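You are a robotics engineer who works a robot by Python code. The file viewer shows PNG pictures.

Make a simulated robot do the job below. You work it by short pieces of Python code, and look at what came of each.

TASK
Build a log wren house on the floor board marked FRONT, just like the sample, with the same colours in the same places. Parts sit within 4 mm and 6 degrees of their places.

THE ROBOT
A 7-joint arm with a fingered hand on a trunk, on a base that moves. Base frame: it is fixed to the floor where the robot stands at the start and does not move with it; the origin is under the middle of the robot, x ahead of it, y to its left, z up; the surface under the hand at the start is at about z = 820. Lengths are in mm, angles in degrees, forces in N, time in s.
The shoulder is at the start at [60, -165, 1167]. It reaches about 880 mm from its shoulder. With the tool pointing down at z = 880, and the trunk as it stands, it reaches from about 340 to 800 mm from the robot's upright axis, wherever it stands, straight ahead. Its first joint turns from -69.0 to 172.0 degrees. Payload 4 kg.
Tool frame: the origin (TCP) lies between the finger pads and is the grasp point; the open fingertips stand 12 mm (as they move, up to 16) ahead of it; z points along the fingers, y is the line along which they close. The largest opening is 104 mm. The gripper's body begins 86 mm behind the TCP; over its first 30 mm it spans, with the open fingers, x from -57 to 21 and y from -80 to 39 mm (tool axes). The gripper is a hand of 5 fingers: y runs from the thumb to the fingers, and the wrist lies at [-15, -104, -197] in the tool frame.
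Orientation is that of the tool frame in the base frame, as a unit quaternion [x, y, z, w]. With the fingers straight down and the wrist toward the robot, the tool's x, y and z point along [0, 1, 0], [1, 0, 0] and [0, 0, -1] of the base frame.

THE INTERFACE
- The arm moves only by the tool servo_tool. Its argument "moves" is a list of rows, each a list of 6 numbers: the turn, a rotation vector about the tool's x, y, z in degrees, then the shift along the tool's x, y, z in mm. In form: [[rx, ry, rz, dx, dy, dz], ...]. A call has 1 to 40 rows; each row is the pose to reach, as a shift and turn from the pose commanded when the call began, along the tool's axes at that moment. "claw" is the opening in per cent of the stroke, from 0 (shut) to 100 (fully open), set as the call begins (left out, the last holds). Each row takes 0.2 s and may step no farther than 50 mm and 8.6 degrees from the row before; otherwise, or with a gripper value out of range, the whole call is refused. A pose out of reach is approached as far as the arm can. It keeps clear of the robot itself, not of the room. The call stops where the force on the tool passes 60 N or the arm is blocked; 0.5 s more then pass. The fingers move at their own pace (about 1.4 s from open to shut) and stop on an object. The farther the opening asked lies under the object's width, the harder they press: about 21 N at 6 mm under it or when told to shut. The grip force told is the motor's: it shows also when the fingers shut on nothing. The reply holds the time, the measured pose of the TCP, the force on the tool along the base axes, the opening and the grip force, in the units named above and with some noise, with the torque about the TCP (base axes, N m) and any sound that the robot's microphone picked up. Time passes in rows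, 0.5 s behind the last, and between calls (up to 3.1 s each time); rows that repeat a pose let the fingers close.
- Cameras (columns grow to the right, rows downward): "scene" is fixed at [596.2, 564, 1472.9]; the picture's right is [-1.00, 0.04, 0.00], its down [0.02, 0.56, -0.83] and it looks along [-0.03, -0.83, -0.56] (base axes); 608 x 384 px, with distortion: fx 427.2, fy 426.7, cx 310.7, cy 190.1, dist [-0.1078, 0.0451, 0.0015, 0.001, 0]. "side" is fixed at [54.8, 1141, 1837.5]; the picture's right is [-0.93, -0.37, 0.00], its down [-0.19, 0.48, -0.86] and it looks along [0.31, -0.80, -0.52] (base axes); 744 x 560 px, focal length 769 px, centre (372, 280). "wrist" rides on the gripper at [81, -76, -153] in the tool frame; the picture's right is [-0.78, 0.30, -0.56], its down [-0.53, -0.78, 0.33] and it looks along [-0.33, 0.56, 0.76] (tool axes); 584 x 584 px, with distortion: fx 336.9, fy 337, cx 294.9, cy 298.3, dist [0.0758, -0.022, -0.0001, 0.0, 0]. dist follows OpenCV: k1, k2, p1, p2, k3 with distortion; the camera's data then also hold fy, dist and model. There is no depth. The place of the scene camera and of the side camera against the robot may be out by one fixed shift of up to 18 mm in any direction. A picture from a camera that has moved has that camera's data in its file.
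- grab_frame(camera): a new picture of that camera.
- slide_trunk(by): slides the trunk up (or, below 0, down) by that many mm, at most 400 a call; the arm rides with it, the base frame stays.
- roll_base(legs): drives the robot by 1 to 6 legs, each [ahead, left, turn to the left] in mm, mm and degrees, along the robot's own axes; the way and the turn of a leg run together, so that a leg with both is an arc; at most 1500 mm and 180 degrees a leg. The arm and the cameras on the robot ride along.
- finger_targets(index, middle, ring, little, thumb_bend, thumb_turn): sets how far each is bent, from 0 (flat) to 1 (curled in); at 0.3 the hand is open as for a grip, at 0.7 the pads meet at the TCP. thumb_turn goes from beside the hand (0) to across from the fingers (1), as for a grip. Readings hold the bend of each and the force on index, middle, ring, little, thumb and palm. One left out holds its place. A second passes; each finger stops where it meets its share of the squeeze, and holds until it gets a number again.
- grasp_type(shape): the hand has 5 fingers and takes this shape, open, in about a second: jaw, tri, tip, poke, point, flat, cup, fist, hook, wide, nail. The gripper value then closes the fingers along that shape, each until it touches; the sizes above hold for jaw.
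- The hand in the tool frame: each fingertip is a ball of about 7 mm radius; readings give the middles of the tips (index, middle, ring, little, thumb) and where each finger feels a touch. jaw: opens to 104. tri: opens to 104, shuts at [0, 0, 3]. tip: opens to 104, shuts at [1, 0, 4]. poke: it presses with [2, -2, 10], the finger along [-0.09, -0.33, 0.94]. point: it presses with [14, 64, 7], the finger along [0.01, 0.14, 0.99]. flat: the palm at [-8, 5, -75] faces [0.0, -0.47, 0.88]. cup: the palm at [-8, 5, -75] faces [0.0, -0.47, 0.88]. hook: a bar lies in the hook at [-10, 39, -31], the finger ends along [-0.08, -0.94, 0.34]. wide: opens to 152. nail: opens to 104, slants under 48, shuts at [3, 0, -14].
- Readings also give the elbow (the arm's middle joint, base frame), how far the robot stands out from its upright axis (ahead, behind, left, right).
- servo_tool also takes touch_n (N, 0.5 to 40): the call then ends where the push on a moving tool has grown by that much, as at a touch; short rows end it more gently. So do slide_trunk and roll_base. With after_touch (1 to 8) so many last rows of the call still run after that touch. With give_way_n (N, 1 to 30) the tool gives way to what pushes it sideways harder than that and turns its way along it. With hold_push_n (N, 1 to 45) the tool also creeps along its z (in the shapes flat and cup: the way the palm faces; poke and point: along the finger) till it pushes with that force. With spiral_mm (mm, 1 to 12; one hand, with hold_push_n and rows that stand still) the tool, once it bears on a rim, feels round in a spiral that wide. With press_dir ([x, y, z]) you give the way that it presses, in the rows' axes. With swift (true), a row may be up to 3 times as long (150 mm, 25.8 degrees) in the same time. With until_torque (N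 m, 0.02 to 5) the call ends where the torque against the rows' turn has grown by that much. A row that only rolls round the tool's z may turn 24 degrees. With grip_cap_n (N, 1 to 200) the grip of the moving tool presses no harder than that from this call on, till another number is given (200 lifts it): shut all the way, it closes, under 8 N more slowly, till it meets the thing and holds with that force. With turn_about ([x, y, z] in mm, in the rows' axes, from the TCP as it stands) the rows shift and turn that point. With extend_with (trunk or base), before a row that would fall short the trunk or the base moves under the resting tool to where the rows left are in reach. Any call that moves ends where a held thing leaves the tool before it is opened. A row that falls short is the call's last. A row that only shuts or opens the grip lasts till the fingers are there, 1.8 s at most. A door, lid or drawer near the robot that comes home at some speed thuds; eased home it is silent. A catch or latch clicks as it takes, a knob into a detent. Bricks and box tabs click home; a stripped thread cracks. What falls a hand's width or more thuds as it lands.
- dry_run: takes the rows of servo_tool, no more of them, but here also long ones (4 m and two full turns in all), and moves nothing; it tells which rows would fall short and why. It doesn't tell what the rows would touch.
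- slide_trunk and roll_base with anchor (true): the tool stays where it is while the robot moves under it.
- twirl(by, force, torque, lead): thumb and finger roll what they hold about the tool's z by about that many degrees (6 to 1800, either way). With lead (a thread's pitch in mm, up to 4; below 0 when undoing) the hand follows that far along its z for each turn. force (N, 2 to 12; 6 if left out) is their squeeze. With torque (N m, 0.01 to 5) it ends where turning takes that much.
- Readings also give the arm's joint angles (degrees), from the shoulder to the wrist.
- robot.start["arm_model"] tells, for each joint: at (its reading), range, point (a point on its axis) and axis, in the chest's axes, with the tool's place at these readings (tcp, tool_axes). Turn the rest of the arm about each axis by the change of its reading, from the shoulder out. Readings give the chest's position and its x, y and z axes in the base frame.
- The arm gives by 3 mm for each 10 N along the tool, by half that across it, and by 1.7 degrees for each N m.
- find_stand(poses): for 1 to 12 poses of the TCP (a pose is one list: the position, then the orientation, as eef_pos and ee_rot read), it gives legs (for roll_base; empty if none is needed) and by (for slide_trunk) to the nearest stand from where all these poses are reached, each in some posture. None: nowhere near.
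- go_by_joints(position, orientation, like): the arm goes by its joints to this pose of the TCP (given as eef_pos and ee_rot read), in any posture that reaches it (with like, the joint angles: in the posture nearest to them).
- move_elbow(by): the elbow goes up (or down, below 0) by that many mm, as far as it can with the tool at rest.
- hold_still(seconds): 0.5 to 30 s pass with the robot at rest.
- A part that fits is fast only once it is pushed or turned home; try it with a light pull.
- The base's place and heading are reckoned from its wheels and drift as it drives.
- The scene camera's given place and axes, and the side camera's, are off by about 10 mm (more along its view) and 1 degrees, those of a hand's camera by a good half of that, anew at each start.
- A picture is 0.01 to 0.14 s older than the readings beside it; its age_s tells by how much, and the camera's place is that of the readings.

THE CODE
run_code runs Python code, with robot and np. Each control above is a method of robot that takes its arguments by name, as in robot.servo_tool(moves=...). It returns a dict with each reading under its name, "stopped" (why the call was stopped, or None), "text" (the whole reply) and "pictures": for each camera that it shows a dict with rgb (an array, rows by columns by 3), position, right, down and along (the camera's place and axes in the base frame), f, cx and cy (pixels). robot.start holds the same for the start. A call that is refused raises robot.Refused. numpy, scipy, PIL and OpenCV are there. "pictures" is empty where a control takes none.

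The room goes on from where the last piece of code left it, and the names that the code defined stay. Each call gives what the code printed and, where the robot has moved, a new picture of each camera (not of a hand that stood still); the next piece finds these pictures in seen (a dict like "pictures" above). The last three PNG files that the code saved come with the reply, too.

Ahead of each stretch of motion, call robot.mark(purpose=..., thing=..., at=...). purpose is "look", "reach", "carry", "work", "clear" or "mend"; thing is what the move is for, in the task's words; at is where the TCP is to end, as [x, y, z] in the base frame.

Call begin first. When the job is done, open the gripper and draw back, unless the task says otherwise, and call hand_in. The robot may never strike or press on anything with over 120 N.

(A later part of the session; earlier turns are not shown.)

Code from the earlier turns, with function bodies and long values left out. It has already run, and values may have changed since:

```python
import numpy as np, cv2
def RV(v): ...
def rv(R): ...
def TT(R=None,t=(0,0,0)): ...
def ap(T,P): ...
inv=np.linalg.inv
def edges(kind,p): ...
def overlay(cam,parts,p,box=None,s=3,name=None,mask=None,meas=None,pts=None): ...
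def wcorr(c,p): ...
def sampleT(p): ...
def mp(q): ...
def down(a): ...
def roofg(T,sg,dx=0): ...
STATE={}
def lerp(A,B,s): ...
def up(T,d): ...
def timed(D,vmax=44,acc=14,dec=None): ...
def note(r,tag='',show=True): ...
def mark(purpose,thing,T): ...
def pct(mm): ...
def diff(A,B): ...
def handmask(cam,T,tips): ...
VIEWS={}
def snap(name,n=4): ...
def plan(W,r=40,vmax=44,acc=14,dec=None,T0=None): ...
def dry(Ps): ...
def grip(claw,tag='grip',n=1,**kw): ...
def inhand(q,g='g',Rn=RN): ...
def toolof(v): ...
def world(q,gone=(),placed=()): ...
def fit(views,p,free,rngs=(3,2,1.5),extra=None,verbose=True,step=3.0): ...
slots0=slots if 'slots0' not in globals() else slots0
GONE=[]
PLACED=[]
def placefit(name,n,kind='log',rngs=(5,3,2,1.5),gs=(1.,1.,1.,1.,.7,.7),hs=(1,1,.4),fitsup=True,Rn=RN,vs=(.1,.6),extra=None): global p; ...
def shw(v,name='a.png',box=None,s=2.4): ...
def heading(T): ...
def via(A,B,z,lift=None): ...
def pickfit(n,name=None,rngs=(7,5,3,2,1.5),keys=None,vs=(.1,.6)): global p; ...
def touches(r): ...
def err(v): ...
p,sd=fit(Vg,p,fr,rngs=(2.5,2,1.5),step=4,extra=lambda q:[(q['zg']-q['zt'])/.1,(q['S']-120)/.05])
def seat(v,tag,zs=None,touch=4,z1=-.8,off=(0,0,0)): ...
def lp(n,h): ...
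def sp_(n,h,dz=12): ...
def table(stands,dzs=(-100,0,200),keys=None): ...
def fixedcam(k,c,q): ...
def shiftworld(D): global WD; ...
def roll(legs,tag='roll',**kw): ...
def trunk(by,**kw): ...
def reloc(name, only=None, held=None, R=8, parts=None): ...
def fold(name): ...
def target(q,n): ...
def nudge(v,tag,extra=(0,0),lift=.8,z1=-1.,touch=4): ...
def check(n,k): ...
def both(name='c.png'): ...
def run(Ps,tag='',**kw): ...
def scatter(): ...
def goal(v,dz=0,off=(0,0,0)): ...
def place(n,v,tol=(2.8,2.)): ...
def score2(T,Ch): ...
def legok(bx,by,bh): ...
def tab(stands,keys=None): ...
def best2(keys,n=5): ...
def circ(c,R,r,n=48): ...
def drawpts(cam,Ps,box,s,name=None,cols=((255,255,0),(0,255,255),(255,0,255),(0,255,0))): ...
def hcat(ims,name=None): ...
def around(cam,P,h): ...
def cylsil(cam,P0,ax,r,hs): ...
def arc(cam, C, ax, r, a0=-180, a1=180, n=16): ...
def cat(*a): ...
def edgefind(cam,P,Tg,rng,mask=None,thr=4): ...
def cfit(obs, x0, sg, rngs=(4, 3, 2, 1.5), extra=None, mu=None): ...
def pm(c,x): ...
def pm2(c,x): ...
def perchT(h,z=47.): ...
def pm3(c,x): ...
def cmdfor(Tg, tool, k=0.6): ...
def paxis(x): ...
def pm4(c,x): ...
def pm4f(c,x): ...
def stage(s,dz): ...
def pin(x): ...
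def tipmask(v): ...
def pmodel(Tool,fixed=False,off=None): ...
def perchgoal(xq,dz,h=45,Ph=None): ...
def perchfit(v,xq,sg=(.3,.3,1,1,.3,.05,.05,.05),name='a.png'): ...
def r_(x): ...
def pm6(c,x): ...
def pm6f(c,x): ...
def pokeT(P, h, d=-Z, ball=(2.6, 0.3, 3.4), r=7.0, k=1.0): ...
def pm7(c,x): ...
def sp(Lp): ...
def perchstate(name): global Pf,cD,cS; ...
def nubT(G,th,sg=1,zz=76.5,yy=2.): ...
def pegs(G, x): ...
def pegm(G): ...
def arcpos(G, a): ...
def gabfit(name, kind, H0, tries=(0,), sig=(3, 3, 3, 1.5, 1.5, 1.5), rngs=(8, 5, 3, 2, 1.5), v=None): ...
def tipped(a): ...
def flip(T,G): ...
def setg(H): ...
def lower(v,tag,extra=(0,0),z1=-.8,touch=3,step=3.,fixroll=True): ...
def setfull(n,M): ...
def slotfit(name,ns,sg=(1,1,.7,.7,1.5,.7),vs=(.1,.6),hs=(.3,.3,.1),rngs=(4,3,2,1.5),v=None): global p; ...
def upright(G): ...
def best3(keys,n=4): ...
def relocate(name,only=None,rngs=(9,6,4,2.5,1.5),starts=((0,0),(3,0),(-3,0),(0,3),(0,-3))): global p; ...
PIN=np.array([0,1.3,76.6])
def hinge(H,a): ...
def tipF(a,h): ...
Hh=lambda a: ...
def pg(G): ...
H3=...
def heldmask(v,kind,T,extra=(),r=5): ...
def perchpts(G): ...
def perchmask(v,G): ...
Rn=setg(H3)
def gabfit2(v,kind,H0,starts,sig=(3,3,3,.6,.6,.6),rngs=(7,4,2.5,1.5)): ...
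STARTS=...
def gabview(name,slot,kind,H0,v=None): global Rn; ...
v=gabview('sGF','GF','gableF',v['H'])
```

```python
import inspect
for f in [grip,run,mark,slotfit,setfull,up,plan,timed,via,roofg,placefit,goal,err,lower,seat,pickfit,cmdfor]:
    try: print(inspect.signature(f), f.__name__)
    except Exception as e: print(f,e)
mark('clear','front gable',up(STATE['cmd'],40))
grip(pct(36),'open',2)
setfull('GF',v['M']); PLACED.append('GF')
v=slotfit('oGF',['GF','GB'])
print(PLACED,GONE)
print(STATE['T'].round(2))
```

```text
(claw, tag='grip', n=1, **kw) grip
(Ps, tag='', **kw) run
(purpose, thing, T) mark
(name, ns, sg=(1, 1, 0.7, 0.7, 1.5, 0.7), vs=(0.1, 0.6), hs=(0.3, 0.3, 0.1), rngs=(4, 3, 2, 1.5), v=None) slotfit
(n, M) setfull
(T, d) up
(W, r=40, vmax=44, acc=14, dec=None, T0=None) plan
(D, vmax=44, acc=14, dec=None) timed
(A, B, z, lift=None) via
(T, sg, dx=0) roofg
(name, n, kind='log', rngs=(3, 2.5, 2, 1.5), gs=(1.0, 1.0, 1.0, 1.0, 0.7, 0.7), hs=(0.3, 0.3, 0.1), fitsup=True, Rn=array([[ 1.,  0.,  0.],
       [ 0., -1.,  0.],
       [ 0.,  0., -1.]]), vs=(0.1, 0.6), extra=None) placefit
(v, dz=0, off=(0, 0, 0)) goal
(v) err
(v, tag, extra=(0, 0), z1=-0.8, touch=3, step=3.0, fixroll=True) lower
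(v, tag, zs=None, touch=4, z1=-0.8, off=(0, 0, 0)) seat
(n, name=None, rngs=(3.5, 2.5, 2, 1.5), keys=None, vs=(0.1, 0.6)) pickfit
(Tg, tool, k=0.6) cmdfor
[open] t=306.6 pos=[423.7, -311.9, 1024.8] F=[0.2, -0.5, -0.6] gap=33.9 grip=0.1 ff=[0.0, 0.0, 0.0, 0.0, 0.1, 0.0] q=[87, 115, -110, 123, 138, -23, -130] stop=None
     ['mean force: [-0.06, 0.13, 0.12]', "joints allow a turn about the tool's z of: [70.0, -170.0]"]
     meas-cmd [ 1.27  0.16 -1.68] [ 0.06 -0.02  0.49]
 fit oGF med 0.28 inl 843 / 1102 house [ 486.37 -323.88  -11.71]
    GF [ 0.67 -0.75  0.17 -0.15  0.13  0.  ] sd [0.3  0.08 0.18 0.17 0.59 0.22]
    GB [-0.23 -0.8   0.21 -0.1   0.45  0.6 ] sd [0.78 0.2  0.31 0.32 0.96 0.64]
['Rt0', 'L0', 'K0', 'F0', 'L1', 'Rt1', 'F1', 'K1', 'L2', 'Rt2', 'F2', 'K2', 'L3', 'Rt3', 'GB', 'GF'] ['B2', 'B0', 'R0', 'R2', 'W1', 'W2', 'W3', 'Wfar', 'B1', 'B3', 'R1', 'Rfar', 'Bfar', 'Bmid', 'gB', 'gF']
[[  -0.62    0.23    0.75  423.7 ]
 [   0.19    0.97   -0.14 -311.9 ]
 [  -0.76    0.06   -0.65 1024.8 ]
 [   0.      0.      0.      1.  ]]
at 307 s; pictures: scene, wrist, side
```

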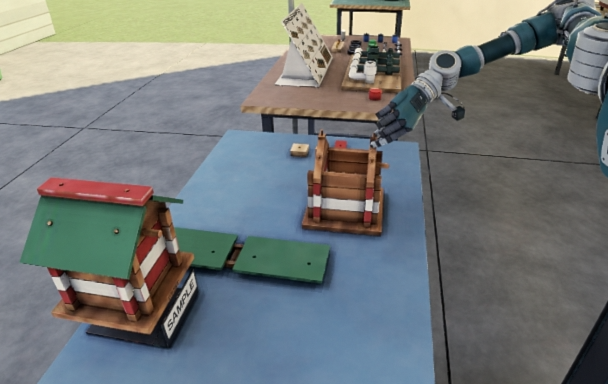

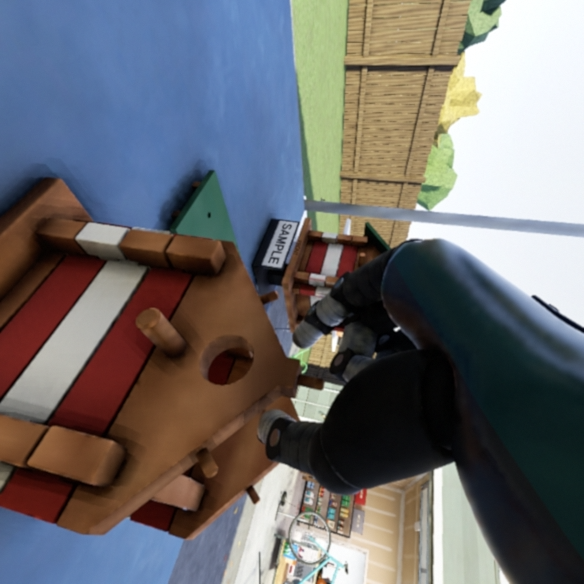

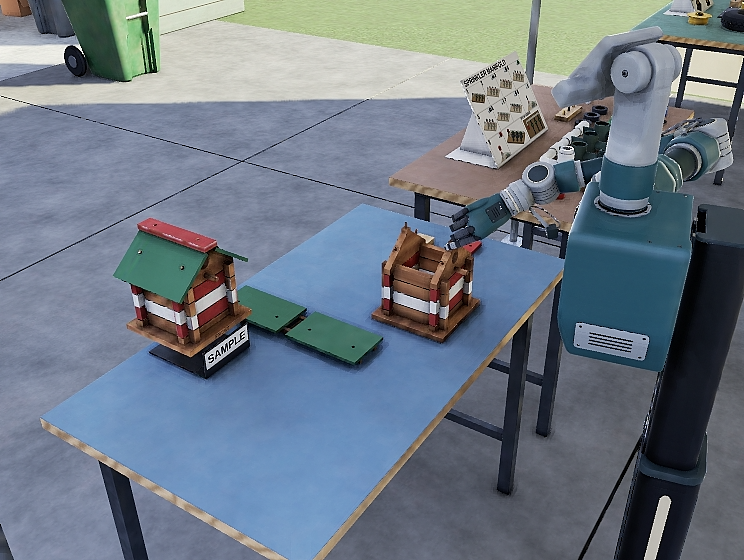

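```python
import os
import re
ks=[k for k in p if not re.search(r'_[0-5]$',k)]
print({k:round(float(p[k]),2) for k in ks if not re.match(r'(L\d|Rt\d|F\d|K\d|B\d|R\d|W\d|[BRW](far|mid))',k)})
import subprocess
print(subprocess.run("grep -n 'def ' lib*.py | cut -c1-110 | tr '\n' ';'",shell=True,capture_output=True,text=True).stdout[:5000])
```

```text
{'L': 167.48, 'W': 15.79, 'H': 30.17, 'S': 119.99, 'nw': 17.28, 'nd': 7.49, 'ch': 0.05, 'sH': 15.68, 'gL': 168.0, 'ge': 13.12, 'ga': 38.0, 'gn': 16.0, 'gh': 80.32, 'fL': 189.89, 'fW': 189.64, 'fT': 12.85, 'rL': 190.0, 'rW': 112.0, 'rT': 8.0, 'rh': 10.85, 'hr': 3.81, 'cL': 190.0, 'cW': 36.0, 'cT': 12.0, 'bL': 50.0, 'bT': 20.0, 'tL': 658.74, 'tW': 1206.68, 'tT': 28.1, 'eh': 41.5, 'er': 14.6, 'ph': 12.47, 'pr': 4.51, 'zt': 821.41, 'zr': 833.08, 'zg': 821.34, 'hx': 486.37, 'hy': -323.88, 'ha': -11.71, 'capx': 477.16, 'capy': -594.91, 'capa': -100.48, 'blkx': 596.62, 'blky': -631.63, 'blka': -12.34, 'ro1x': 640.56, 'ro1y': -132.05, 'ro1a': -12.59, 'ro2x': 850.29, 'ro2y': -178.95, 'ro2a': -12.61, 'tbx': 651.97, 'tby': -165.58, 'tba': -12.16, 'gFx': 693.29, 'gFy': -404.04, 'gFa': 56.83, 'gBx': 739.52, 'gBy': -641.17, 'gBa': -100.7, 'scene0': -0.52, 'scene1': -0.67, 'scene2': 0.15, 'scene3': 2.8, 'scene4': -3.61, 'scene5': -6.5, 'side0': 0.43, 'side1': -0.4, 'side2': -0.34, 'side3': -4.9, 'side4': 2.0, 'side5': -2.74, 'wrist0': 0.4, 'wrist1': -0.02, 'wrist2': -0.83, 'wrist3': 1.08, 'wrist4': -4.05, 'wrist5': 8.56, 'sx': 925.69, 'sy': -8.08, 'sz': 905.34, 'sa': -12.02, 'sb': 0.0, 'sc': 0.0, 'rs': 44.39, 'cz': 185.0, 'gz': 105.0, 'P': 32.0, 'z0': 16.0, 'g0': 0.07, 'g1': 0.01, 'g2': 0.05, 'g3': 56.5, 'g4': -3.72, 'g5': 54.79, 'bv': 0.71, 'bvf': 0.43, 'bvc': 0.46, 'bvr': 0.59, 'bvg': 0.14, 'bvt': 0.0, 'gb': -0.48, 'gb1': -0.13, 'gb2': -0.06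, 'f0': -0.76, 'f1': -0.24, 'f2': 5.46, 'f3': -9.38, 'f4': -0.16, 'f5': 12.0, 'GB_r': -0.1, 'GB_p': 0.45, 'GB_a': 0.6, 'GB_x': -0.23, 'GB_y': -0.8, 'GB_z': 0.21, 'GF_r': -0.15, 'GF_p': 0.13, 'GF_a': 0.0, 'GF_x': 0.67, 'GF_y': -0.75, 'GF_z': 0.17}
lib.py:8:    def __init__(s,p):;lib.py:15:    def copy(s):;lib.py:17:    def proj(s,P):;lib.py:24:    def ray(s,uv):;lib.py:32:    def hit(s,uv,z):;lib.py:34:def tri(obs):;lib.py:40:def crop(img,x0,y0,x1,y1,s,name=None):;lib.py:44:def ortho(cam,z,x0,x1,y0,y1,s,name=None,grid=50):;lib10.py:3:def slots(q):;lib10.py:9:def supports(n):;lib10.py:14:def target(q,n):;lib10.py:21:def setslot(q,n,M):;lib10.py:25:def camT(c): return TT(c.R,c.t);lib10.py:26:def placefit(name,n,kind='log',rngs=(3,2.5,2,1.5),gs=(1.,1.,1.,1.,.7,.7),hs=(.3,.3,.1),fitsup=True;lib10.py:37:    def parts(q):;lib10.py:49:def goal(v,dz=0,off=(0,0,0)):;lib10.py:53:def shw(v,name='a.png',box=None,s=2.4): return overlay(v['cam'],v['parts'],p,box,s,name,mask=v['ma;lib11.py:2:def topz():;lib11.py:7:def heading(T): return np.degrees(np.arctan2(T[1,1],T[0,1]));lib11.py:8:def via(A,B,z,lift=None):;lib11.py:10:def release(n,v,thing,mm=32):;lib11.py:14:def pickT(n,h,dx=7,dz=12.):;lib11.py:17:def reach(n,h,thing,dx=7,hov=32,z=None,claw=None,mid=None,**kw):;lib11.py:25:def pickfit(n,name=None,rngs=(7,5,3,2,1.5),keys=None,vs=(.1,.6)):;lib11.py:40:def take(n,v,dx=7,dz=12.):;lib11.py:49:def carry(n,h,thing,hov=21,z=None,mid=None,kind='log'):;lib11.py:58:def setdown(n,v,k=''):;lib12.py:2:def touches(r):;lib12.py:6:def gmask(v):;lib12.py:13:def farw(v): pass;lib12.py:14:def logfit(v,extra=None,spread=1.):;lib12.py:26:def snapg(name):;lib12.py:28:def take(n,v,dx=7,dz=12.,cap=12):;lib12.py:35:def carry(n,h,thing,hov=21,z=None,mid=None,kind='log'):;lib12.py:44:def setdown(n,v,k=''):;lib13.py:1:def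 pickfit(n,name=None,rngs=(3.5,2.5,2,1.5),keys=None,vs=(.1,.6)):;lib14.py:4:def fixedcam(k,c,q):;lib14.py:6:def shiftworld(D):;lib14.py:11:def roll(legs,tag='roll',**kw):;lib14.py:14:def trunk(by,**kw):;lib14.py:16:def reloc(name,only=None,held=None,R=8,parts=None):;lib14.py:19:    def Dm(q): return TT(None,o+[q['dx'],q['dy'],0])@TT(Rz(q['da']))@TT(None,-o);lib14.py:20:    def cam(q):;lib2.py:4:def Rz(a): ;lib2.py:6:def Rx(a):;lib2.py:8:def Ry(a):;lib2.py:10:def RV(v): return Rot.from_rotvec(np.radians(v)).as_matrix();lib2.py:11:def rv(R): return np.degrees(Rot.from_matrix(R).as_rotvec());lib2.py:12:def TT(R=None,t=(0,0,0)):;lib2.py:14:def ap(T,P): return np.asarray(P,float)@T[:3,:3].T+T[:3,3];lib2.py:16:def notch(c,z,sg,p):;lib2.py:19:def shape(kind,p):;lib2.py:46:def edges(kind,p):;lib2.py:55:def inpoly(pr,x,z):;lib2.py:61:def raycast(kind,p,T,o,D):;lib2.py:80:def samples(cam,parts,p,step=3.0,only=None,mask=None):;lib2.py:104:def measure(cam,s,rng=3.0,sep=2.6,thr=5.0,only=None):;lib2.py:131:def overlay(cam,parts,p,box=None,s=3,name=None,mask=None,meas=None,pts=None):;lib2.py:140:def fit(views,p,free,rngs=(3,2,1.5),extra=None,verbose=True,step=3.0):;lib2.py:153:        def vres(v,m,q,ec):;lib2.py:160:        def allres(x):;lib3.py:4:def orth(R):;lib3.py:7:def rod(a,th):;lib3.py:9:def fk(q,full=False):;lib3.py:16:def ik(Tg,q,iters=60,center=0.0):;lib3.py:36:def margin(q): return np.minimum(q-QR[:,0],QR[:,1]-q);lib3.py:38:def down(a): return Rz(a)@RD     # tool y points along heading a;lib4.py:8:def aik(T,Ch):;lib4.py:19:def score(T,Ch,neg=True):;lib5.py:3:def poseof(r): return TT(Rot.from_quat(r['ee_rot']).as_matrix(),r['eef_pos']);lib5.py:4:def lerp(A,B,s):;lib5.py:6:def plen(A,B): return max(np.linalg.norm(A[:3,3]-B[:3,3]),5.6*np.linalg.norm(rv(A[:3,:3].T@B[:3,:3]);lib5.py:7:def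 up(T,d): ;lib5.py:9:def dense(W,r=40):;lib5.py:18:def timed(D,vmax=44,acc=14,dec=None):;lib5.py:29:def torows(T0,Ps):;lib5.py:31:def plan(W,r=40,vmax=44,acc=14,dec=None,T0=None):;lib5.py:33:def note(r,tag='',show=True):;lib5.py:41:def run(Ps,tag='',**kw):;lib5.py:43:def dry(Ps):;lib5.py:45:def mark(purpose,thing,T): robot.mark(purpose=purpose,thing=thing,at=[round(float(v),1) for v in (T;lib5.py:46:def grab(name='wrist',n=4):;lib5.py:49:def pct(mm): return float(np.clip(mm/104*100,0,100));lib5.py:50:def diff(A,B):;lib6.py:2:def handmask(cam,T,tips):;lib6.py:5:    def disc(P,r):;lib6.py:8:    def hull(pts): cv2.fillPoly(m,[cv2.convexHull(np.array(pts).round().astype(np.int32))],1);lib6.py:17:def snap(name,n=4):;lib6.py:20:def show(v,parts,q,name='a.png',box=None,s=2.2,pts=None,cam=None):;lib7.py:2:def run(Ps,tag='',ref=None,**kw):;lib7.py:9:def plan(W,r=40,vmax=44,acc=14,dec=None,T0=None):;lib7.py:11:def dry(Ps): return robot.dry_run(moves=torows(STATE['cmd'],Ps))['text'];lib7.py:12:def grip(claw,tag='grip',n=1,**kw): return run([STATE['cmd']]*n,tag,claw=claw,**kw);lib8.py:3:def inhand(q,g='g',Rn=RN): return TT(RV([q[g+'0'],q[g+'1'],q[g+'2']])@Rn,[q[g+'3'],q[g+'4'],q[g+'5'];lib8.py:4:def sethand(q,Th,g='g',Rn=RN):;lib8.py:8:def toolof(v): return TT(v['c'].R,v['c'].t)@inv(XN);lib8.py:9:def handfit(v,kind,q,others={},rngs=(10,6,4,2.5,1.5),sig=(4,4,6,4,3,3),g='g',Rn=RN,extra=None):;lib9.py:2:def notch(c,z,sg,p):;lib9.py:5:def enormals(kind,p):;lib9.py:10:def bevel(kind,p,T,cam,ei,P):;lib9.py:16:def fit(views,p,free,rngs=(3,2,1.5),extra=None,verbose=True,step=3.0):;lib9.py:38:        def vres(v,m,q,e
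at 307 s; pictures: none, as the robot has not moved
```

```python
Gpose=world(p,GONE,PLACED)['GF'][1]
print(Gpose.round(2))
try:
    print(cfit([(v['cam'],None,pg(Gpose),1)],[0,0,0,0,33],[.3,.3,1.5,1.5,4]))
    x,_,_=cfit([(v['cam'],None,pg(Gpose),1)],[0,0,0,0,33],[.3,.3,1.5,1.5,4])
    P,_=pg(Gpose)(v['cam'],x)[:2]
    im=overlay(v['cam'],v['parts'],p,(0,160,380,560),3,'a.png',mask=v['mask'],pts=list(P))
except Exception as e:
    import traceback; traceback.print_exc()
print(STATE['r']['text'])
```

```text
[[   0.2    -0.98    0.    428.13]
 [   0.98    0.2     0.   -312.58]
 [  -0.      0.      1.    947.35]
 [   0.      0.      0.      1.  ]]
(array([-0.34, -0.2 , -1.26, -1.04, 34.49]), array([0.25, 0.28, 0.63, 1.02, 1.24]), (45, 0.37))
clock: 306.6
eef_pos: [423.7, -311.9, 1024.8]
ee_rot: [0.118, 0.901, -0.024, 0.418]
ft_force: [0.2, -0.5, -0.6]
mean force: [-0.06, 0.13, 0.12]
moment: [-0.02, -0.02, 0.0]
finger_gap: 33.9
finger_force: 0.1
shape: tip
bend: [0.55, 0.93, 0.95, 0.96, 0.57, 1.0]
finger forces: [0.0, 0.0, 0.0, 0.0, 0.1, 0.0]
fingertips: [[0.2, 25.2, 4.1], [-9.2, -3.5, -46.5], [-23.9, -7.1, -55.2], [-35.3, -7.3, -62.0], [0.8, -27.2, 3.2]]
joint angles: [87.0, 114.7, -109.7, 123.3, 138.2, -22.6, -129.6]
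elbow: [-36.9, -413.6, 1268.9]
joints allow a turn about the tool's z of: [70.0, -170.0]
trunk travel left (down, up): [-765.0, 145.0]
robot x, y, heading: [31.0, 68.9, -0.4]
stands out: [417.0, 240.0, 240.0, 550.0]
chest position: [29.0, 61.2, 1270.7]
chest axes: [[1.0, -0.0049, -0.0002], [0.0049, 1.0, 0.004], [0.0002, -0.004, 1.0]]
at 307 s; pictures: a.png
```

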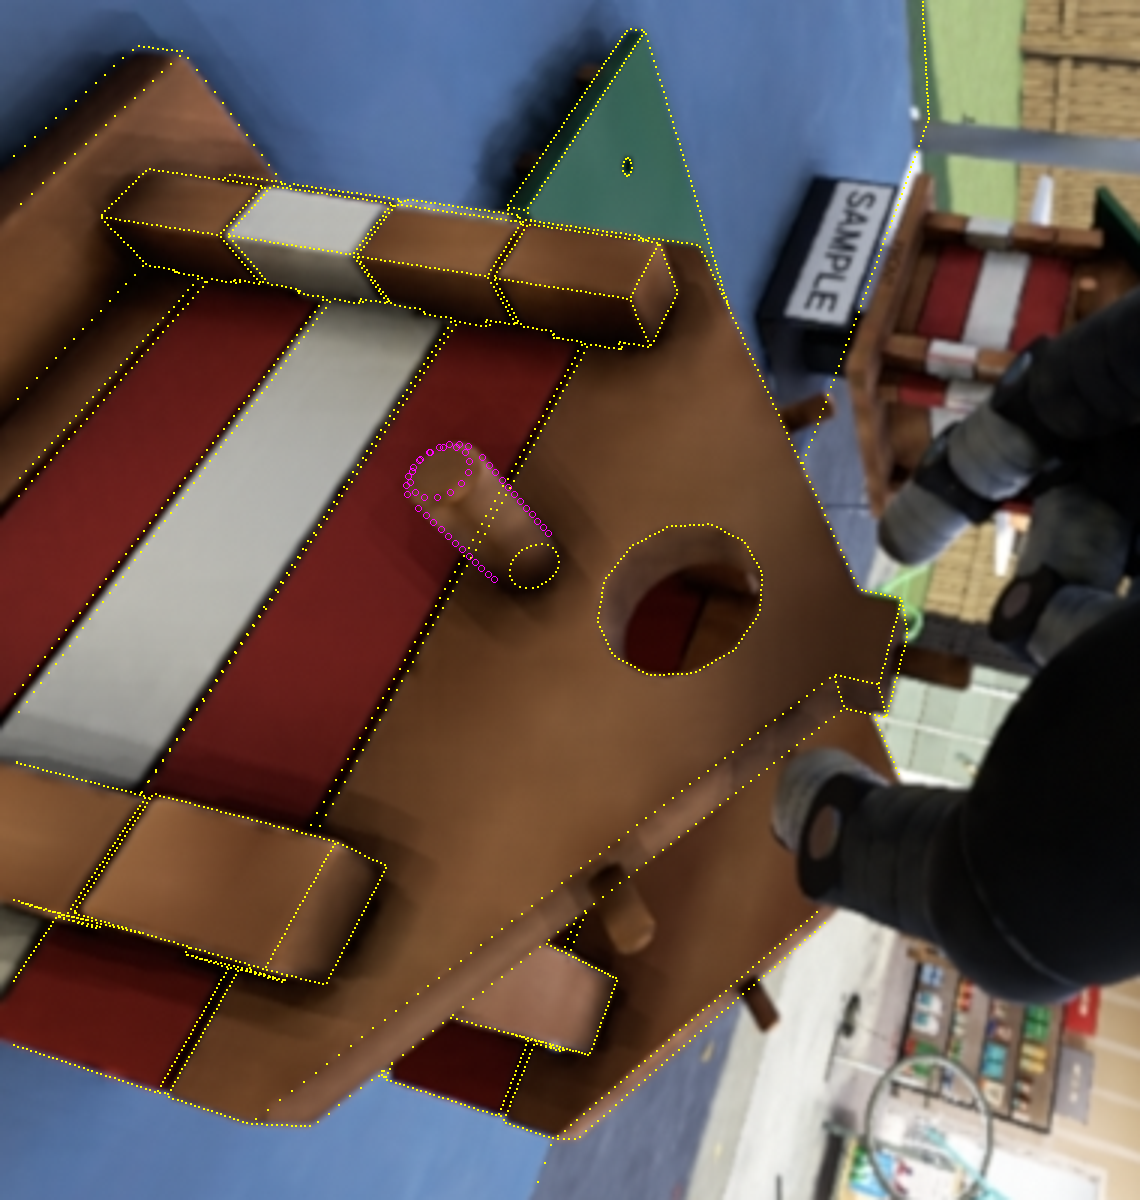

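```python
from PIL import Image, ImageDraw
c=v['cam']; img=v['c'].rgb if hasattr(v['c'],'rgb') else None
print([a for a in dir(c) if not a.startswith('__')])
G=Gpose
def ring(y,r,n=24): return [ap(G,(x[0]+r*np.cos(a),7.9+y,p['ph']+x[1]+r*np.sin(a))) for a in np.linspace(0,2*np.pi,n,endpoint=False)]
im=np.asarray(c.img if hasattr(c,'img') else c.rgb).astype(np.float32)
x0,y0,x1,y1,s=125,295,205,375,12
cr=cv2.resize(im[y0:y1,x0:x1],None,fx=s,fy=s,interpolation=cv2.INTER_CUBIC); cr=(np.clip(cr/255*1.6,0,1)**0.8*255).astype(np.uint8)
I0=Image.fromarray(cr); I=I0.copy(); d=ImageDraw.Draw(I)
for y,col in((0,'cyan'),(3,'magenta')):
    for P in ring(y,5.95):
        u=(c.proj(P)-[x0,y0]+.5)*s; d.ellipse([u[0]-2,u[1]-2,u[0]+2,u[1]+2],fill=col)
O=Image.new('RGB',(I.width*2,I.height)); O.paste(I0,(0,0)); O.paste(I,(I.width,0)); O.save('a.png')
```

```text
['R', 'copy', 'cx', 'cy', 'dist', 'fx', 'fy', 'hit', 'img', 'proj', 'ray', 't']
at 307 s; pictures: a.png
```

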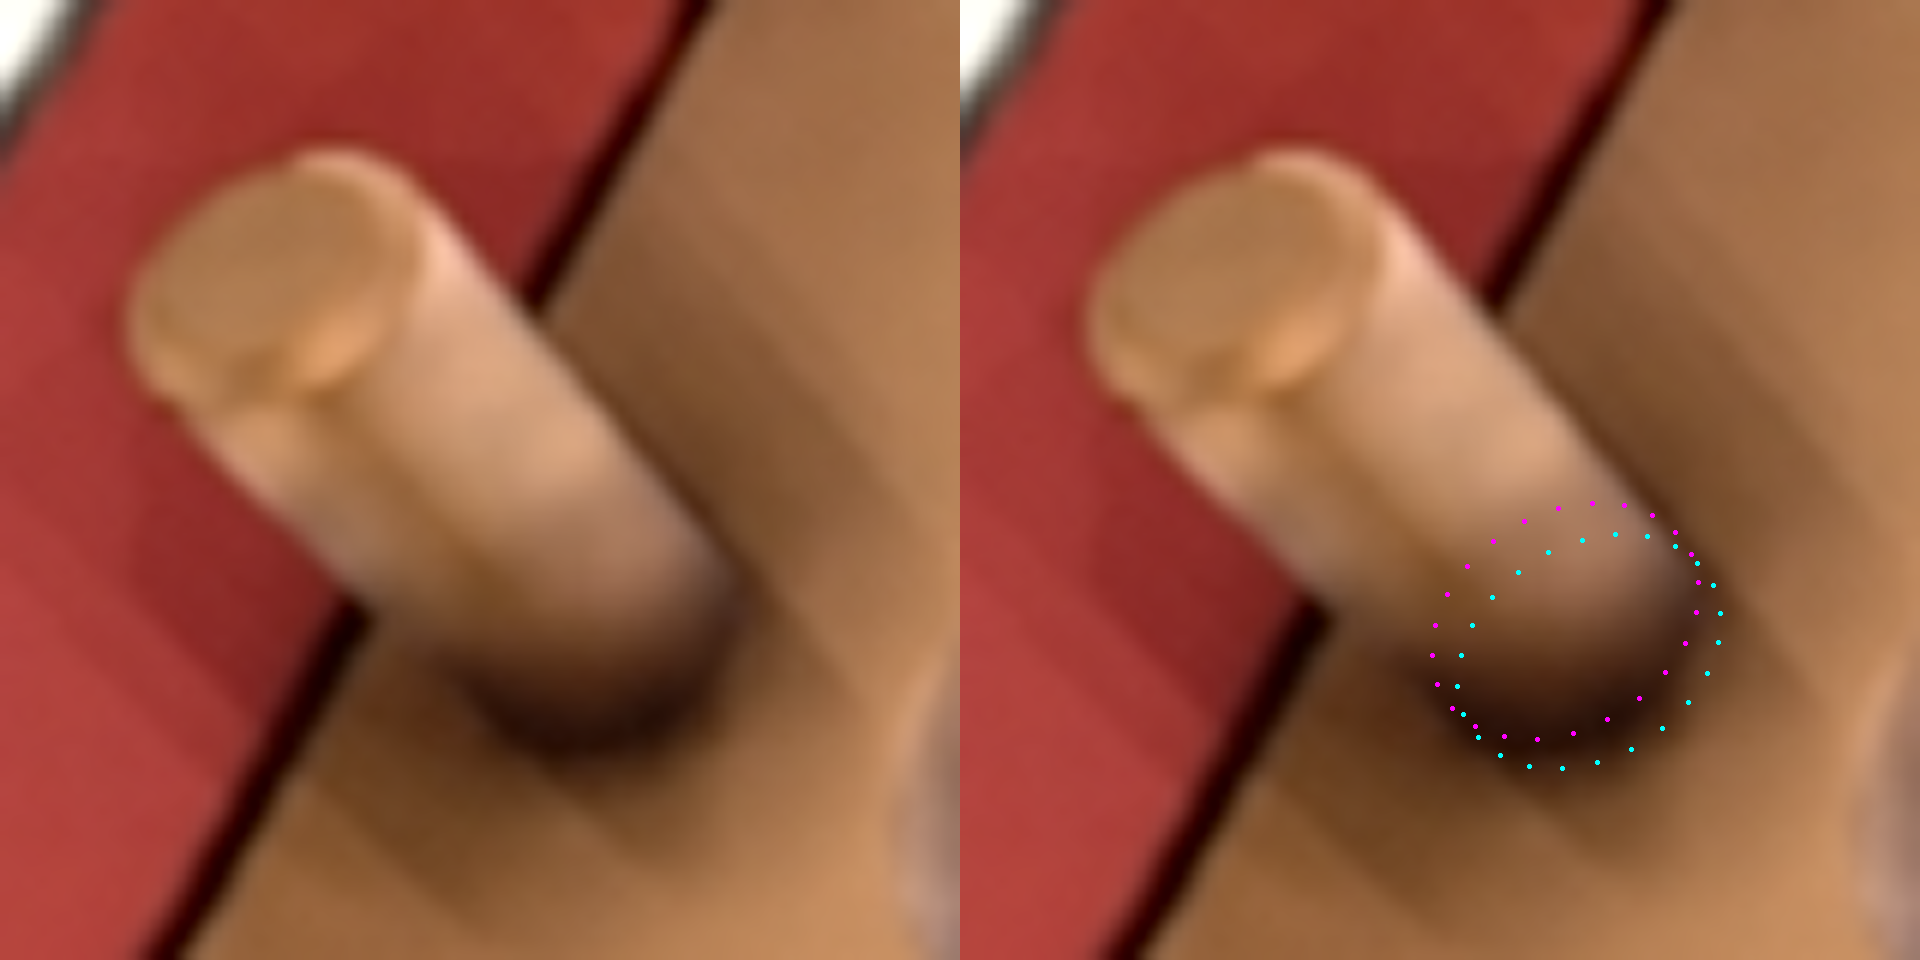

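```python
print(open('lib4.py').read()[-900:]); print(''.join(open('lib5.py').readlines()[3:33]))
def cloud(parts,step=6):
    o=[]
    for n,(k,T) in parts.items():
        if k=='table': continue
        E=edges(k,p); E=np.asarray(E).reshape(-1,2,3)
        for a,b in E:
            m=max(2,int(np.linalg.norm(b-a)/step)); o.append(ap(T,a+(b-a)*np.linspace(0,1,m)[:,None]))
        if k.startswith('gable'):
            for b,d,l,r in pegs(T,[44.4,11,3,14.3,3]): o.append(b+d*np.linspace(0,l+2,4)[:,None])
        if k=='gableF' and T[2,3]>900: o.append(ap(T,[(0,y,p['ph']) for y in(15,25,35,45)]))
    return np.concatenate(o)
def sampleparts():
    Ts=sampleT(p); return {'s'+n:(k,Ts@T) for n,(k,T) in slots0(p).items()}
def handsph(tips):
    S=[]
    for i,t in enumerate(np.array(tips,float)):
        base=np.array([t[0]*.9-2,22,-85]) if i<4 else np.array([0,-45,-95]); mid=np.array([t[0],t[1]*.55+24,t[2]-32]) if i<4 else np.array([t[0]+2,t[1]*.75-17,t[2]-42])
        S+=[(*t,8),(*((t+mid)/2),10),(*mid,12),(*((mid+base)/2),14),(*base,16)]
    S+=[(-18,-20,-110,42),(-15,-60,-150,42),(-15,-104,-197,52),(81,-76,-153,32),(55,-85,-170,25)]
    return np.array(S)
from scipy.spatial import cKDTree
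def clear(Ps,tips,C,extra=None):
    S=handsph(tips); 
    if extra is not None: S=np.r_[S,extra]
    t=cKDTree(C); return np.array([round(float((t.query(ap(T,S[:,:3]))[0]-S[:,3]).min())) for T in Ps])
Wd=world(p,GONE,PLACED); print(list(Wd))
Tg=roofg(Wd['ro1'][1],-1); print(Tg.round(2),heading(Tg))
C=cloud({**{n:Wd[n] for n in PLACED+['floor']},**sampleparts()})
T0=STATE['cmd']; A=up(T0,[-8,2,48])
mid=TT(down(-12),(545,-215,1075)); Th=up(Tg,48)
mid=TT(lerp(A,mid,1)[:3,:3],(545,-205,1070)); B=TT(down(-92),(632,-136,985))
Ps=plan([A,mid,B,Th],r=50); print(len(Ps)); print(dry(Ps)); print(clear(Ps,STATE['r']['fingertips'],C))
print([round(heading(T)) for T in Ps])
```

```text
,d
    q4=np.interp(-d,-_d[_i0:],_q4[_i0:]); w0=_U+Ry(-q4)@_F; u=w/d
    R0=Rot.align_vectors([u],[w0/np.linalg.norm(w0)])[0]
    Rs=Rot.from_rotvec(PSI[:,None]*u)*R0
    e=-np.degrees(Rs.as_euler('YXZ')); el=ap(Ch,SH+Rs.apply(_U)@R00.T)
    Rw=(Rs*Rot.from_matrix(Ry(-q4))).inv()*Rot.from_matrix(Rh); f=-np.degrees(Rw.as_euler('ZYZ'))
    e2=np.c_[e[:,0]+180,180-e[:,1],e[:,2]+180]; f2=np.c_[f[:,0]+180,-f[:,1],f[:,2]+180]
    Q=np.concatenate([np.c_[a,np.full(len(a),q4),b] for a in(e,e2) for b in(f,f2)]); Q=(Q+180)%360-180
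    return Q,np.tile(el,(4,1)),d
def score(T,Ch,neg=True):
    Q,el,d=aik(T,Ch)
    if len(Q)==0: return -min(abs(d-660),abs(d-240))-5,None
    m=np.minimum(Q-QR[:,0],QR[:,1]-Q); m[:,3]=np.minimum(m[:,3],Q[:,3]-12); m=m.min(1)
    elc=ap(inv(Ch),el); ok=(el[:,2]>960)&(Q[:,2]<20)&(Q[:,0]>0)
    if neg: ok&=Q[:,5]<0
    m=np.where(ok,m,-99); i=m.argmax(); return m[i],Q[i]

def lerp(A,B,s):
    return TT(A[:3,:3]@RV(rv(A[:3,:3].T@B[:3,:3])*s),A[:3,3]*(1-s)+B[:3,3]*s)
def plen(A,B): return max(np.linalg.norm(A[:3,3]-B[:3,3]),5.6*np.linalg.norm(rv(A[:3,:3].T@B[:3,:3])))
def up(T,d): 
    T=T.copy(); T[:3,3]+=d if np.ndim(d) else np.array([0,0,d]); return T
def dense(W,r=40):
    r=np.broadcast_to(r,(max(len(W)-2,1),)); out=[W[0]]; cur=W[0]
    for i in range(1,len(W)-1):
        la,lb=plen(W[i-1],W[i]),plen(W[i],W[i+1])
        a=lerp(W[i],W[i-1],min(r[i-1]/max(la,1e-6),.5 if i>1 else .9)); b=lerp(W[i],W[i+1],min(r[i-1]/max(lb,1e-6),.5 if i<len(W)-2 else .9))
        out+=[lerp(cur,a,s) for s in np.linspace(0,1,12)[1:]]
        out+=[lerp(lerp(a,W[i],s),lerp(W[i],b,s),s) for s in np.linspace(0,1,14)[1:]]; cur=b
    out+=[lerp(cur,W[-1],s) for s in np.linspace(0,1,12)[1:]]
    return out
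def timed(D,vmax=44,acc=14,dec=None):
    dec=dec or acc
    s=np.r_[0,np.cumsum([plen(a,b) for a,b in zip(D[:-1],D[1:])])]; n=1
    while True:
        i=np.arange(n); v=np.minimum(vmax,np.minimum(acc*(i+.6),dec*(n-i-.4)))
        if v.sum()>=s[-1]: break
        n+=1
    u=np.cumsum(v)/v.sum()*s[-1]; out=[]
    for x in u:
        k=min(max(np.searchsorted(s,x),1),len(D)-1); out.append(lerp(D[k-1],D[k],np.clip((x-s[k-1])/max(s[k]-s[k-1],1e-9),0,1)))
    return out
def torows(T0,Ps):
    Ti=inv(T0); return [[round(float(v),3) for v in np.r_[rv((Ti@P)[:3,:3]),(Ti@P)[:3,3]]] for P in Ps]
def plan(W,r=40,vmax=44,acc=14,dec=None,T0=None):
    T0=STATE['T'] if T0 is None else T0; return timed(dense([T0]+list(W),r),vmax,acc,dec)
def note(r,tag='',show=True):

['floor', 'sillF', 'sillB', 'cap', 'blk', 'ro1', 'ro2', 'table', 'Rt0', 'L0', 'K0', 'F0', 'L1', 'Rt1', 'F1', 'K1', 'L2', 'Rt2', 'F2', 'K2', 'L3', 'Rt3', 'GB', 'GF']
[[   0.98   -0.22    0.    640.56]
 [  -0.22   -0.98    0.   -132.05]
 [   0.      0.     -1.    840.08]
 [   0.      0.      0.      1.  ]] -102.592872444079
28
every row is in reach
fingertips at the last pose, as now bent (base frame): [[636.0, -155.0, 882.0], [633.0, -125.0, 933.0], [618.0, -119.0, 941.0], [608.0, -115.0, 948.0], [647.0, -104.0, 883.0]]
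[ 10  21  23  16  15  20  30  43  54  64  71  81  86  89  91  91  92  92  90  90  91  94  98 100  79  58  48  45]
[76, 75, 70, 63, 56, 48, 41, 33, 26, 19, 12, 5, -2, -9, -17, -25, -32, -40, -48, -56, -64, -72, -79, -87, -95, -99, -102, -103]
at 307 s; pictures: scene, wrist, side
```

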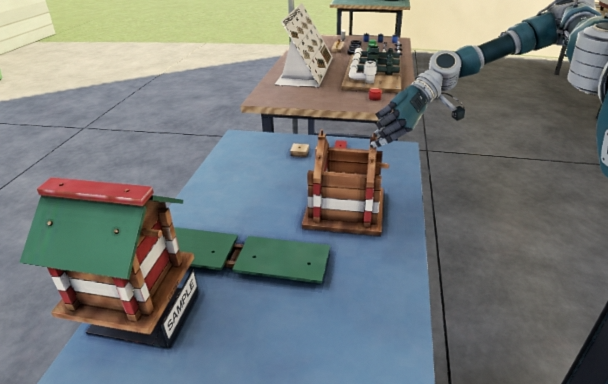

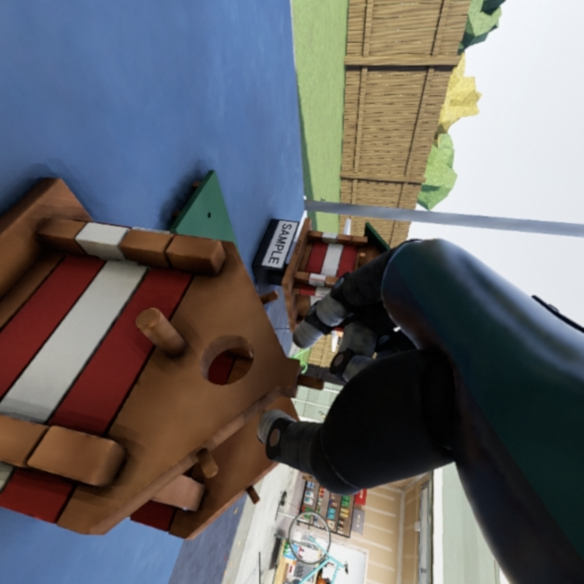

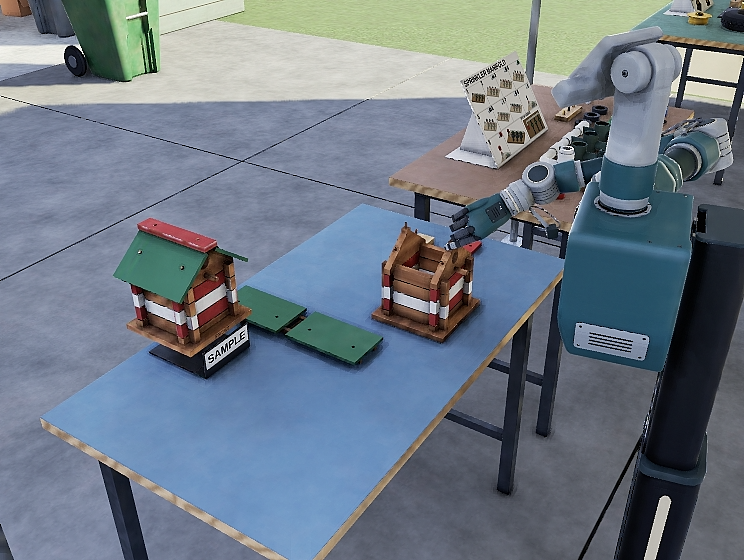

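```python
A=up(T0,[-8,2,62]); mid=TT(down(-12),(545,-205,1080))
Ps=plan([A,mid,B,Th],r=50); d=dry(Ps); print(len(Ps),d.splitlines()[0]); print(clear(Ps,STATE['r']['fingertips'],C))
if d.startswith('every row'):
    mark('reach','first roof board',Tg); run(Ps,'hover ro1')
    r=note(robot.grasp_type(shape='wide'),'wide'); print(r['fingertips'],r['finger_gap'])
    v=pickfit('ro1'); shw(v,'a.png',None,2)
```

```text
29 every row is in reach
[ 10  20  34  31  28  29  34  43  55  67  76  84  93  95  97  97  96  96  96  93  93  93  95  99 100  78  58  48  45]
[hover ro1] t=314.8 pos=[640.1, -130.8, 885.9] F=[0.1, 0.4, 0.0] gap=33.9 grip=0.1 ff=[0.1, 0.0, 0.0, 0.0, 0.0, 0.0] q=[81, 20, -110, 60, 73, -97, 146] stop=None
     ["joints allow a turn about the tool's z of: [40.0, -120.0]"]
     meas-cmd [-0.46  1.25 -2.18] [-0.1   0.13  0.53]
[wide] t=315.7 pos=[642.2, -130.9, 885.4] F=[0.0, 0.6, -0.2] gap=147.2 grip=0.1 ff=[0.0, 0.0, 0.0, 0.0, 0.0, 0.0] q=[81, 20, -110, 60, 73, -97, 146] stop=None
[[4.2, 79.1, -12.0], [-11.4, 80.0, -12.3], [-27.8, 74.6, -12.2], [-48.1, 70.0, -29.7], [-0.8, -81.5, -13.6]] 147.2
 fit hro1: med 0.30; ro1 moved by [ 0.14  1.04 -0.06] inliers 139 / 160 house [ 485.89 -323.8   -11.7 ] view [-0.13  0.1  -0.08 -1.66 -0.45 -1.09]
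at 316 s; pictures: scene, wrist, side, a.png
```

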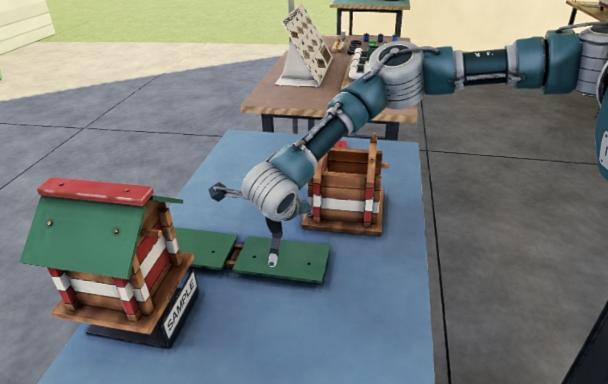

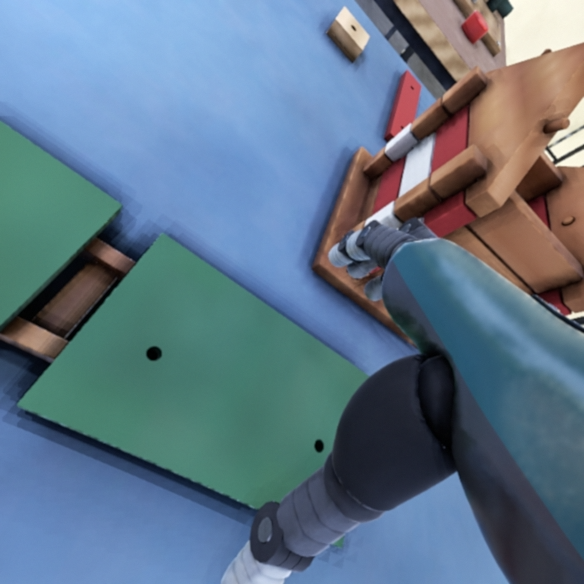

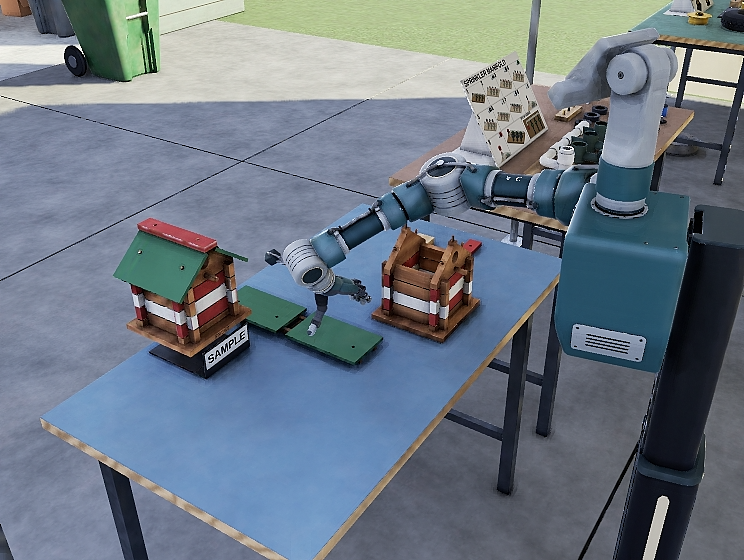

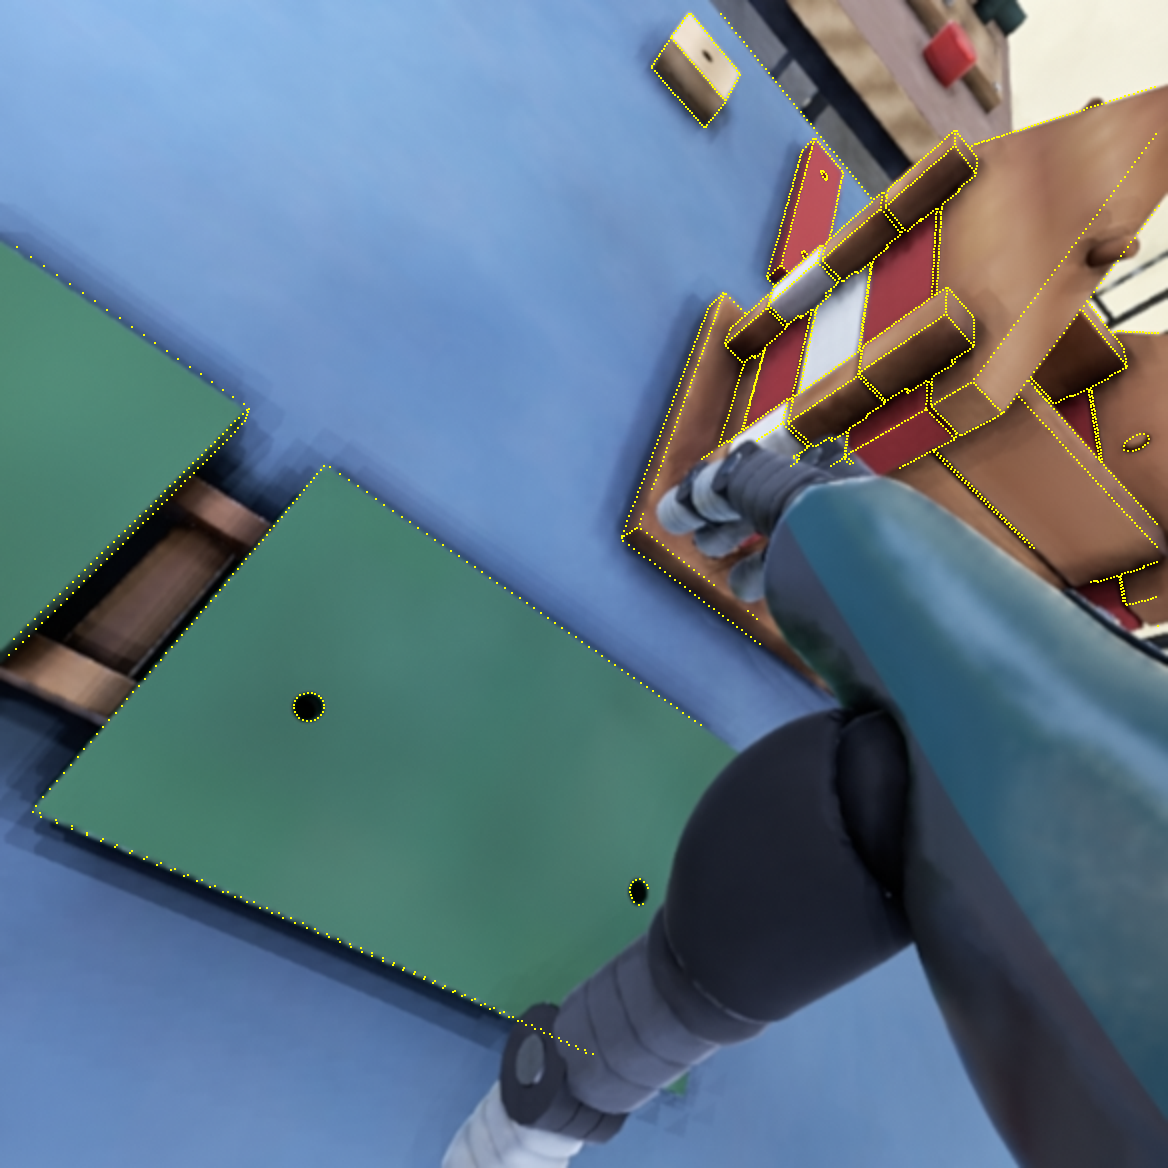

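```python
def segdist(a,b,C):
    t=np.clip((C-a)@(b-a)/((b-a)@(b-a)),0,1); return np.linalg.norm(C-a-t[:,None]*(b-a),axis=1).min()
Wd=world(p,GONE,PLACED); C=cloud({**{n:Wd[n] for n in PLACED+['floor']},**sampleparts()})
el=np.array(STATE['r']['elbow']); wr=ap(STATE['T'],(-15,-104,-197)); print(el,wr,segdist(el,wr,C),segdist(el-[0,0,50],wr-[0,0,50],C))
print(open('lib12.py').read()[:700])
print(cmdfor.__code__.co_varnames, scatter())
Tg=Wd['ro1'][1]@TT(down(-90),(3,0,5.0))
Tc=STATE['cmd']@inv(v['tool'])@Tg; Tc2=cmdfor(Tg,v['tool']); print(Tg[:3,3],Tc[:3,3],Tc2[:3,3],v['tool'][:3,3],STATE['T'][:3,3],STATE['cmd'][:3,3])
if segdist(el-[0,0,50],wr-[0,0,50],C)>75:
    Ps=plan([up(Tc2,14),up(Tc2,1.5)],r=10,acc=9,dec=6); print(len(Ps))
    r=run(Ps,'down ro1',claw=128/152*100); print(r['fingertips'],r['finger_gap'],r['bend'])
```

```text
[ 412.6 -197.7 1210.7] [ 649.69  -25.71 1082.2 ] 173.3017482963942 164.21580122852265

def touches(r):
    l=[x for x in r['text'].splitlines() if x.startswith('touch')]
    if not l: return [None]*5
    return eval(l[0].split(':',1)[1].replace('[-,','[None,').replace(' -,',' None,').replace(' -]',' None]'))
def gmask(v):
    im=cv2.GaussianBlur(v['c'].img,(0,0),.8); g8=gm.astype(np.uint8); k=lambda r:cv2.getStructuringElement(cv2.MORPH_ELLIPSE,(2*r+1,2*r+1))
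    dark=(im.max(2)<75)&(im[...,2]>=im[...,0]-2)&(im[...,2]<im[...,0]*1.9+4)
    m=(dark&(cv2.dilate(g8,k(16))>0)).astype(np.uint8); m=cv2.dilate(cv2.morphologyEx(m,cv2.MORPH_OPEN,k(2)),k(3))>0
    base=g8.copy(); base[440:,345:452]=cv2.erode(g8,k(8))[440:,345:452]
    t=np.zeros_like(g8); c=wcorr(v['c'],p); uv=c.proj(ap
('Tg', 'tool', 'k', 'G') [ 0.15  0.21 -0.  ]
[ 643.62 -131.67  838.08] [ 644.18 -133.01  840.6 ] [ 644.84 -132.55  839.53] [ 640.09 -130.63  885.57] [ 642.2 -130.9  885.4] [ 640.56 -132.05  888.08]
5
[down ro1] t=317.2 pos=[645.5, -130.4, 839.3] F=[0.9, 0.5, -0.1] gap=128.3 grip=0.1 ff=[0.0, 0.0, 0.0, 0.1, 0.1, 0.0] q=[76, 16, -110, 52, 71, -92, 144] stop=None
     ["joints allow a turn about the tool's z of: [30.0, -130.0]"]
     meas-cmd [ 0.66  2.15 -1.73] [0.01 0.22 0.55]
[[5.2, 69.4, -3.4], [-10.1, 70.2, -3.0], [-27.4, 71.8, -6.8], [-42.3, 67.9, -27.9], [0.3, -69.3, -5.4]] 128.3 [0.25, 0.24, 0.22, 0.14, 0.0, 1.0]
at 317 s; pictures: scene, wrist, side
```

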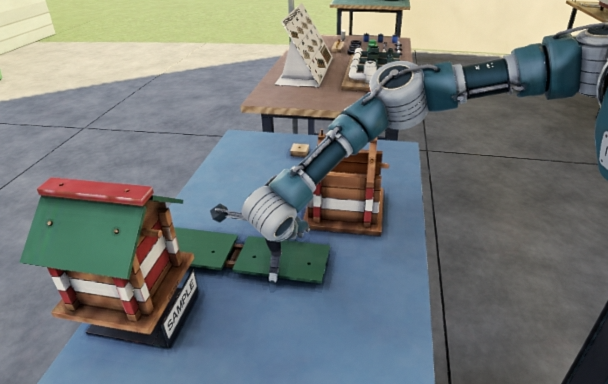

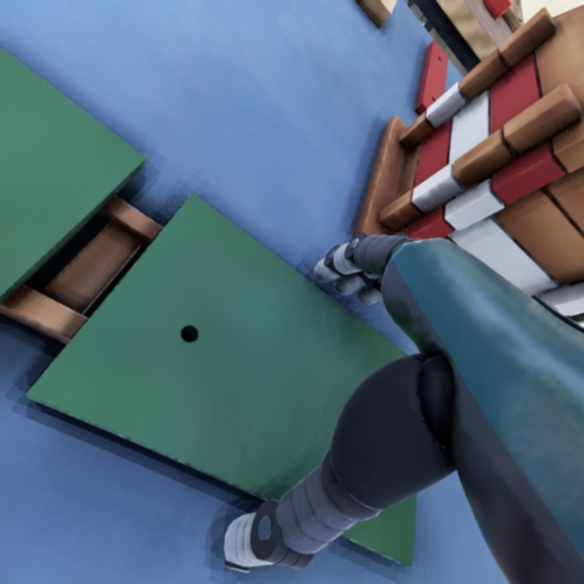

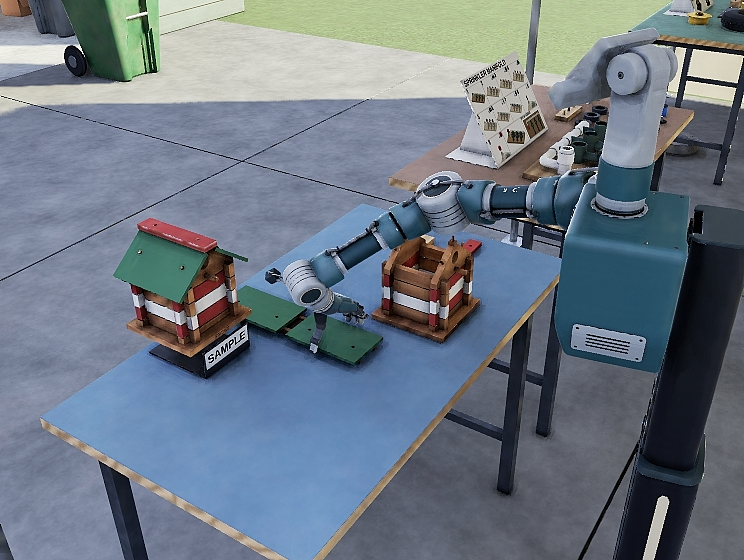

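```python
def widemask(v):
    m=v['mask'].astype(np.uint8); c=wcorr(v['c'],p); t=np.array(v['tips'][4],float); P=ap(v['T'],t); uv=c.proj(P); rad=12.5*c.fx/((P-c.t)@c.R)[2]
    pts=[uv+rad*np.array([np.cos(a),np.sin(a)]) for a in np.linspace(0,6.283,16)]+[(322,455),(385,520),(330,565),(455,470),(345,400)]
    cv2.fillPoly(m,[cv2.convexHull(np.array(pts).round().astype(np.int32))],1)
    for t in np.array(v['tips'][:3],float):
        P=ap(v['T'],t); uv=c.proj(P); cv2.fillPoly(m,[cv2.convexHull(np.array([uv+20*np.array([np.cos(a),np.sin(a)]) for a in np.linspace(0,6.283,16)]+[(400,228),(360,228),(395,312)]).round().astype(np.int32))],1)
    return m>0
snap0=snap if 'snap0' not in globals() else snap0
def snap(name,n=4):
    v=snap0(name,n)
    if STATE['r']['shape']=='wide': v['mask']=widemask(v)
    return v
v=pickfit('ro1','dro1'); Hh=inv(v['tool'])@v['parts']['ro1'][1]; print(Hh.round(3)); shw(v,'a.png',None,2)
Tg=v['parts']['ro1'][1]@TT(down(-90),(3,0,4.3)); print(diff(Tg,v['tool']))
```

```text
fit dro1: med 0.35; ro1 moved by [ 1.51 -1.08 -0.18] inliers 94 / 96 house [ 486.21 -323.74  -11.68] view [ 0.02  0.03 -0.23 -1.05 -0.38  0.52]
[[ 1.    0.    0.   -2.8 ]
 [ 0.   -1.   -0.    3.86]
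 [ 0.    0.   -1.    6.64]
 [ 0.    0.    0.    1.  ]]
(array([-0.65, -3.81, -2.34]), array([ 0.01,  0.1 , -0.01]))
at 317 s; pictures: a.png
```

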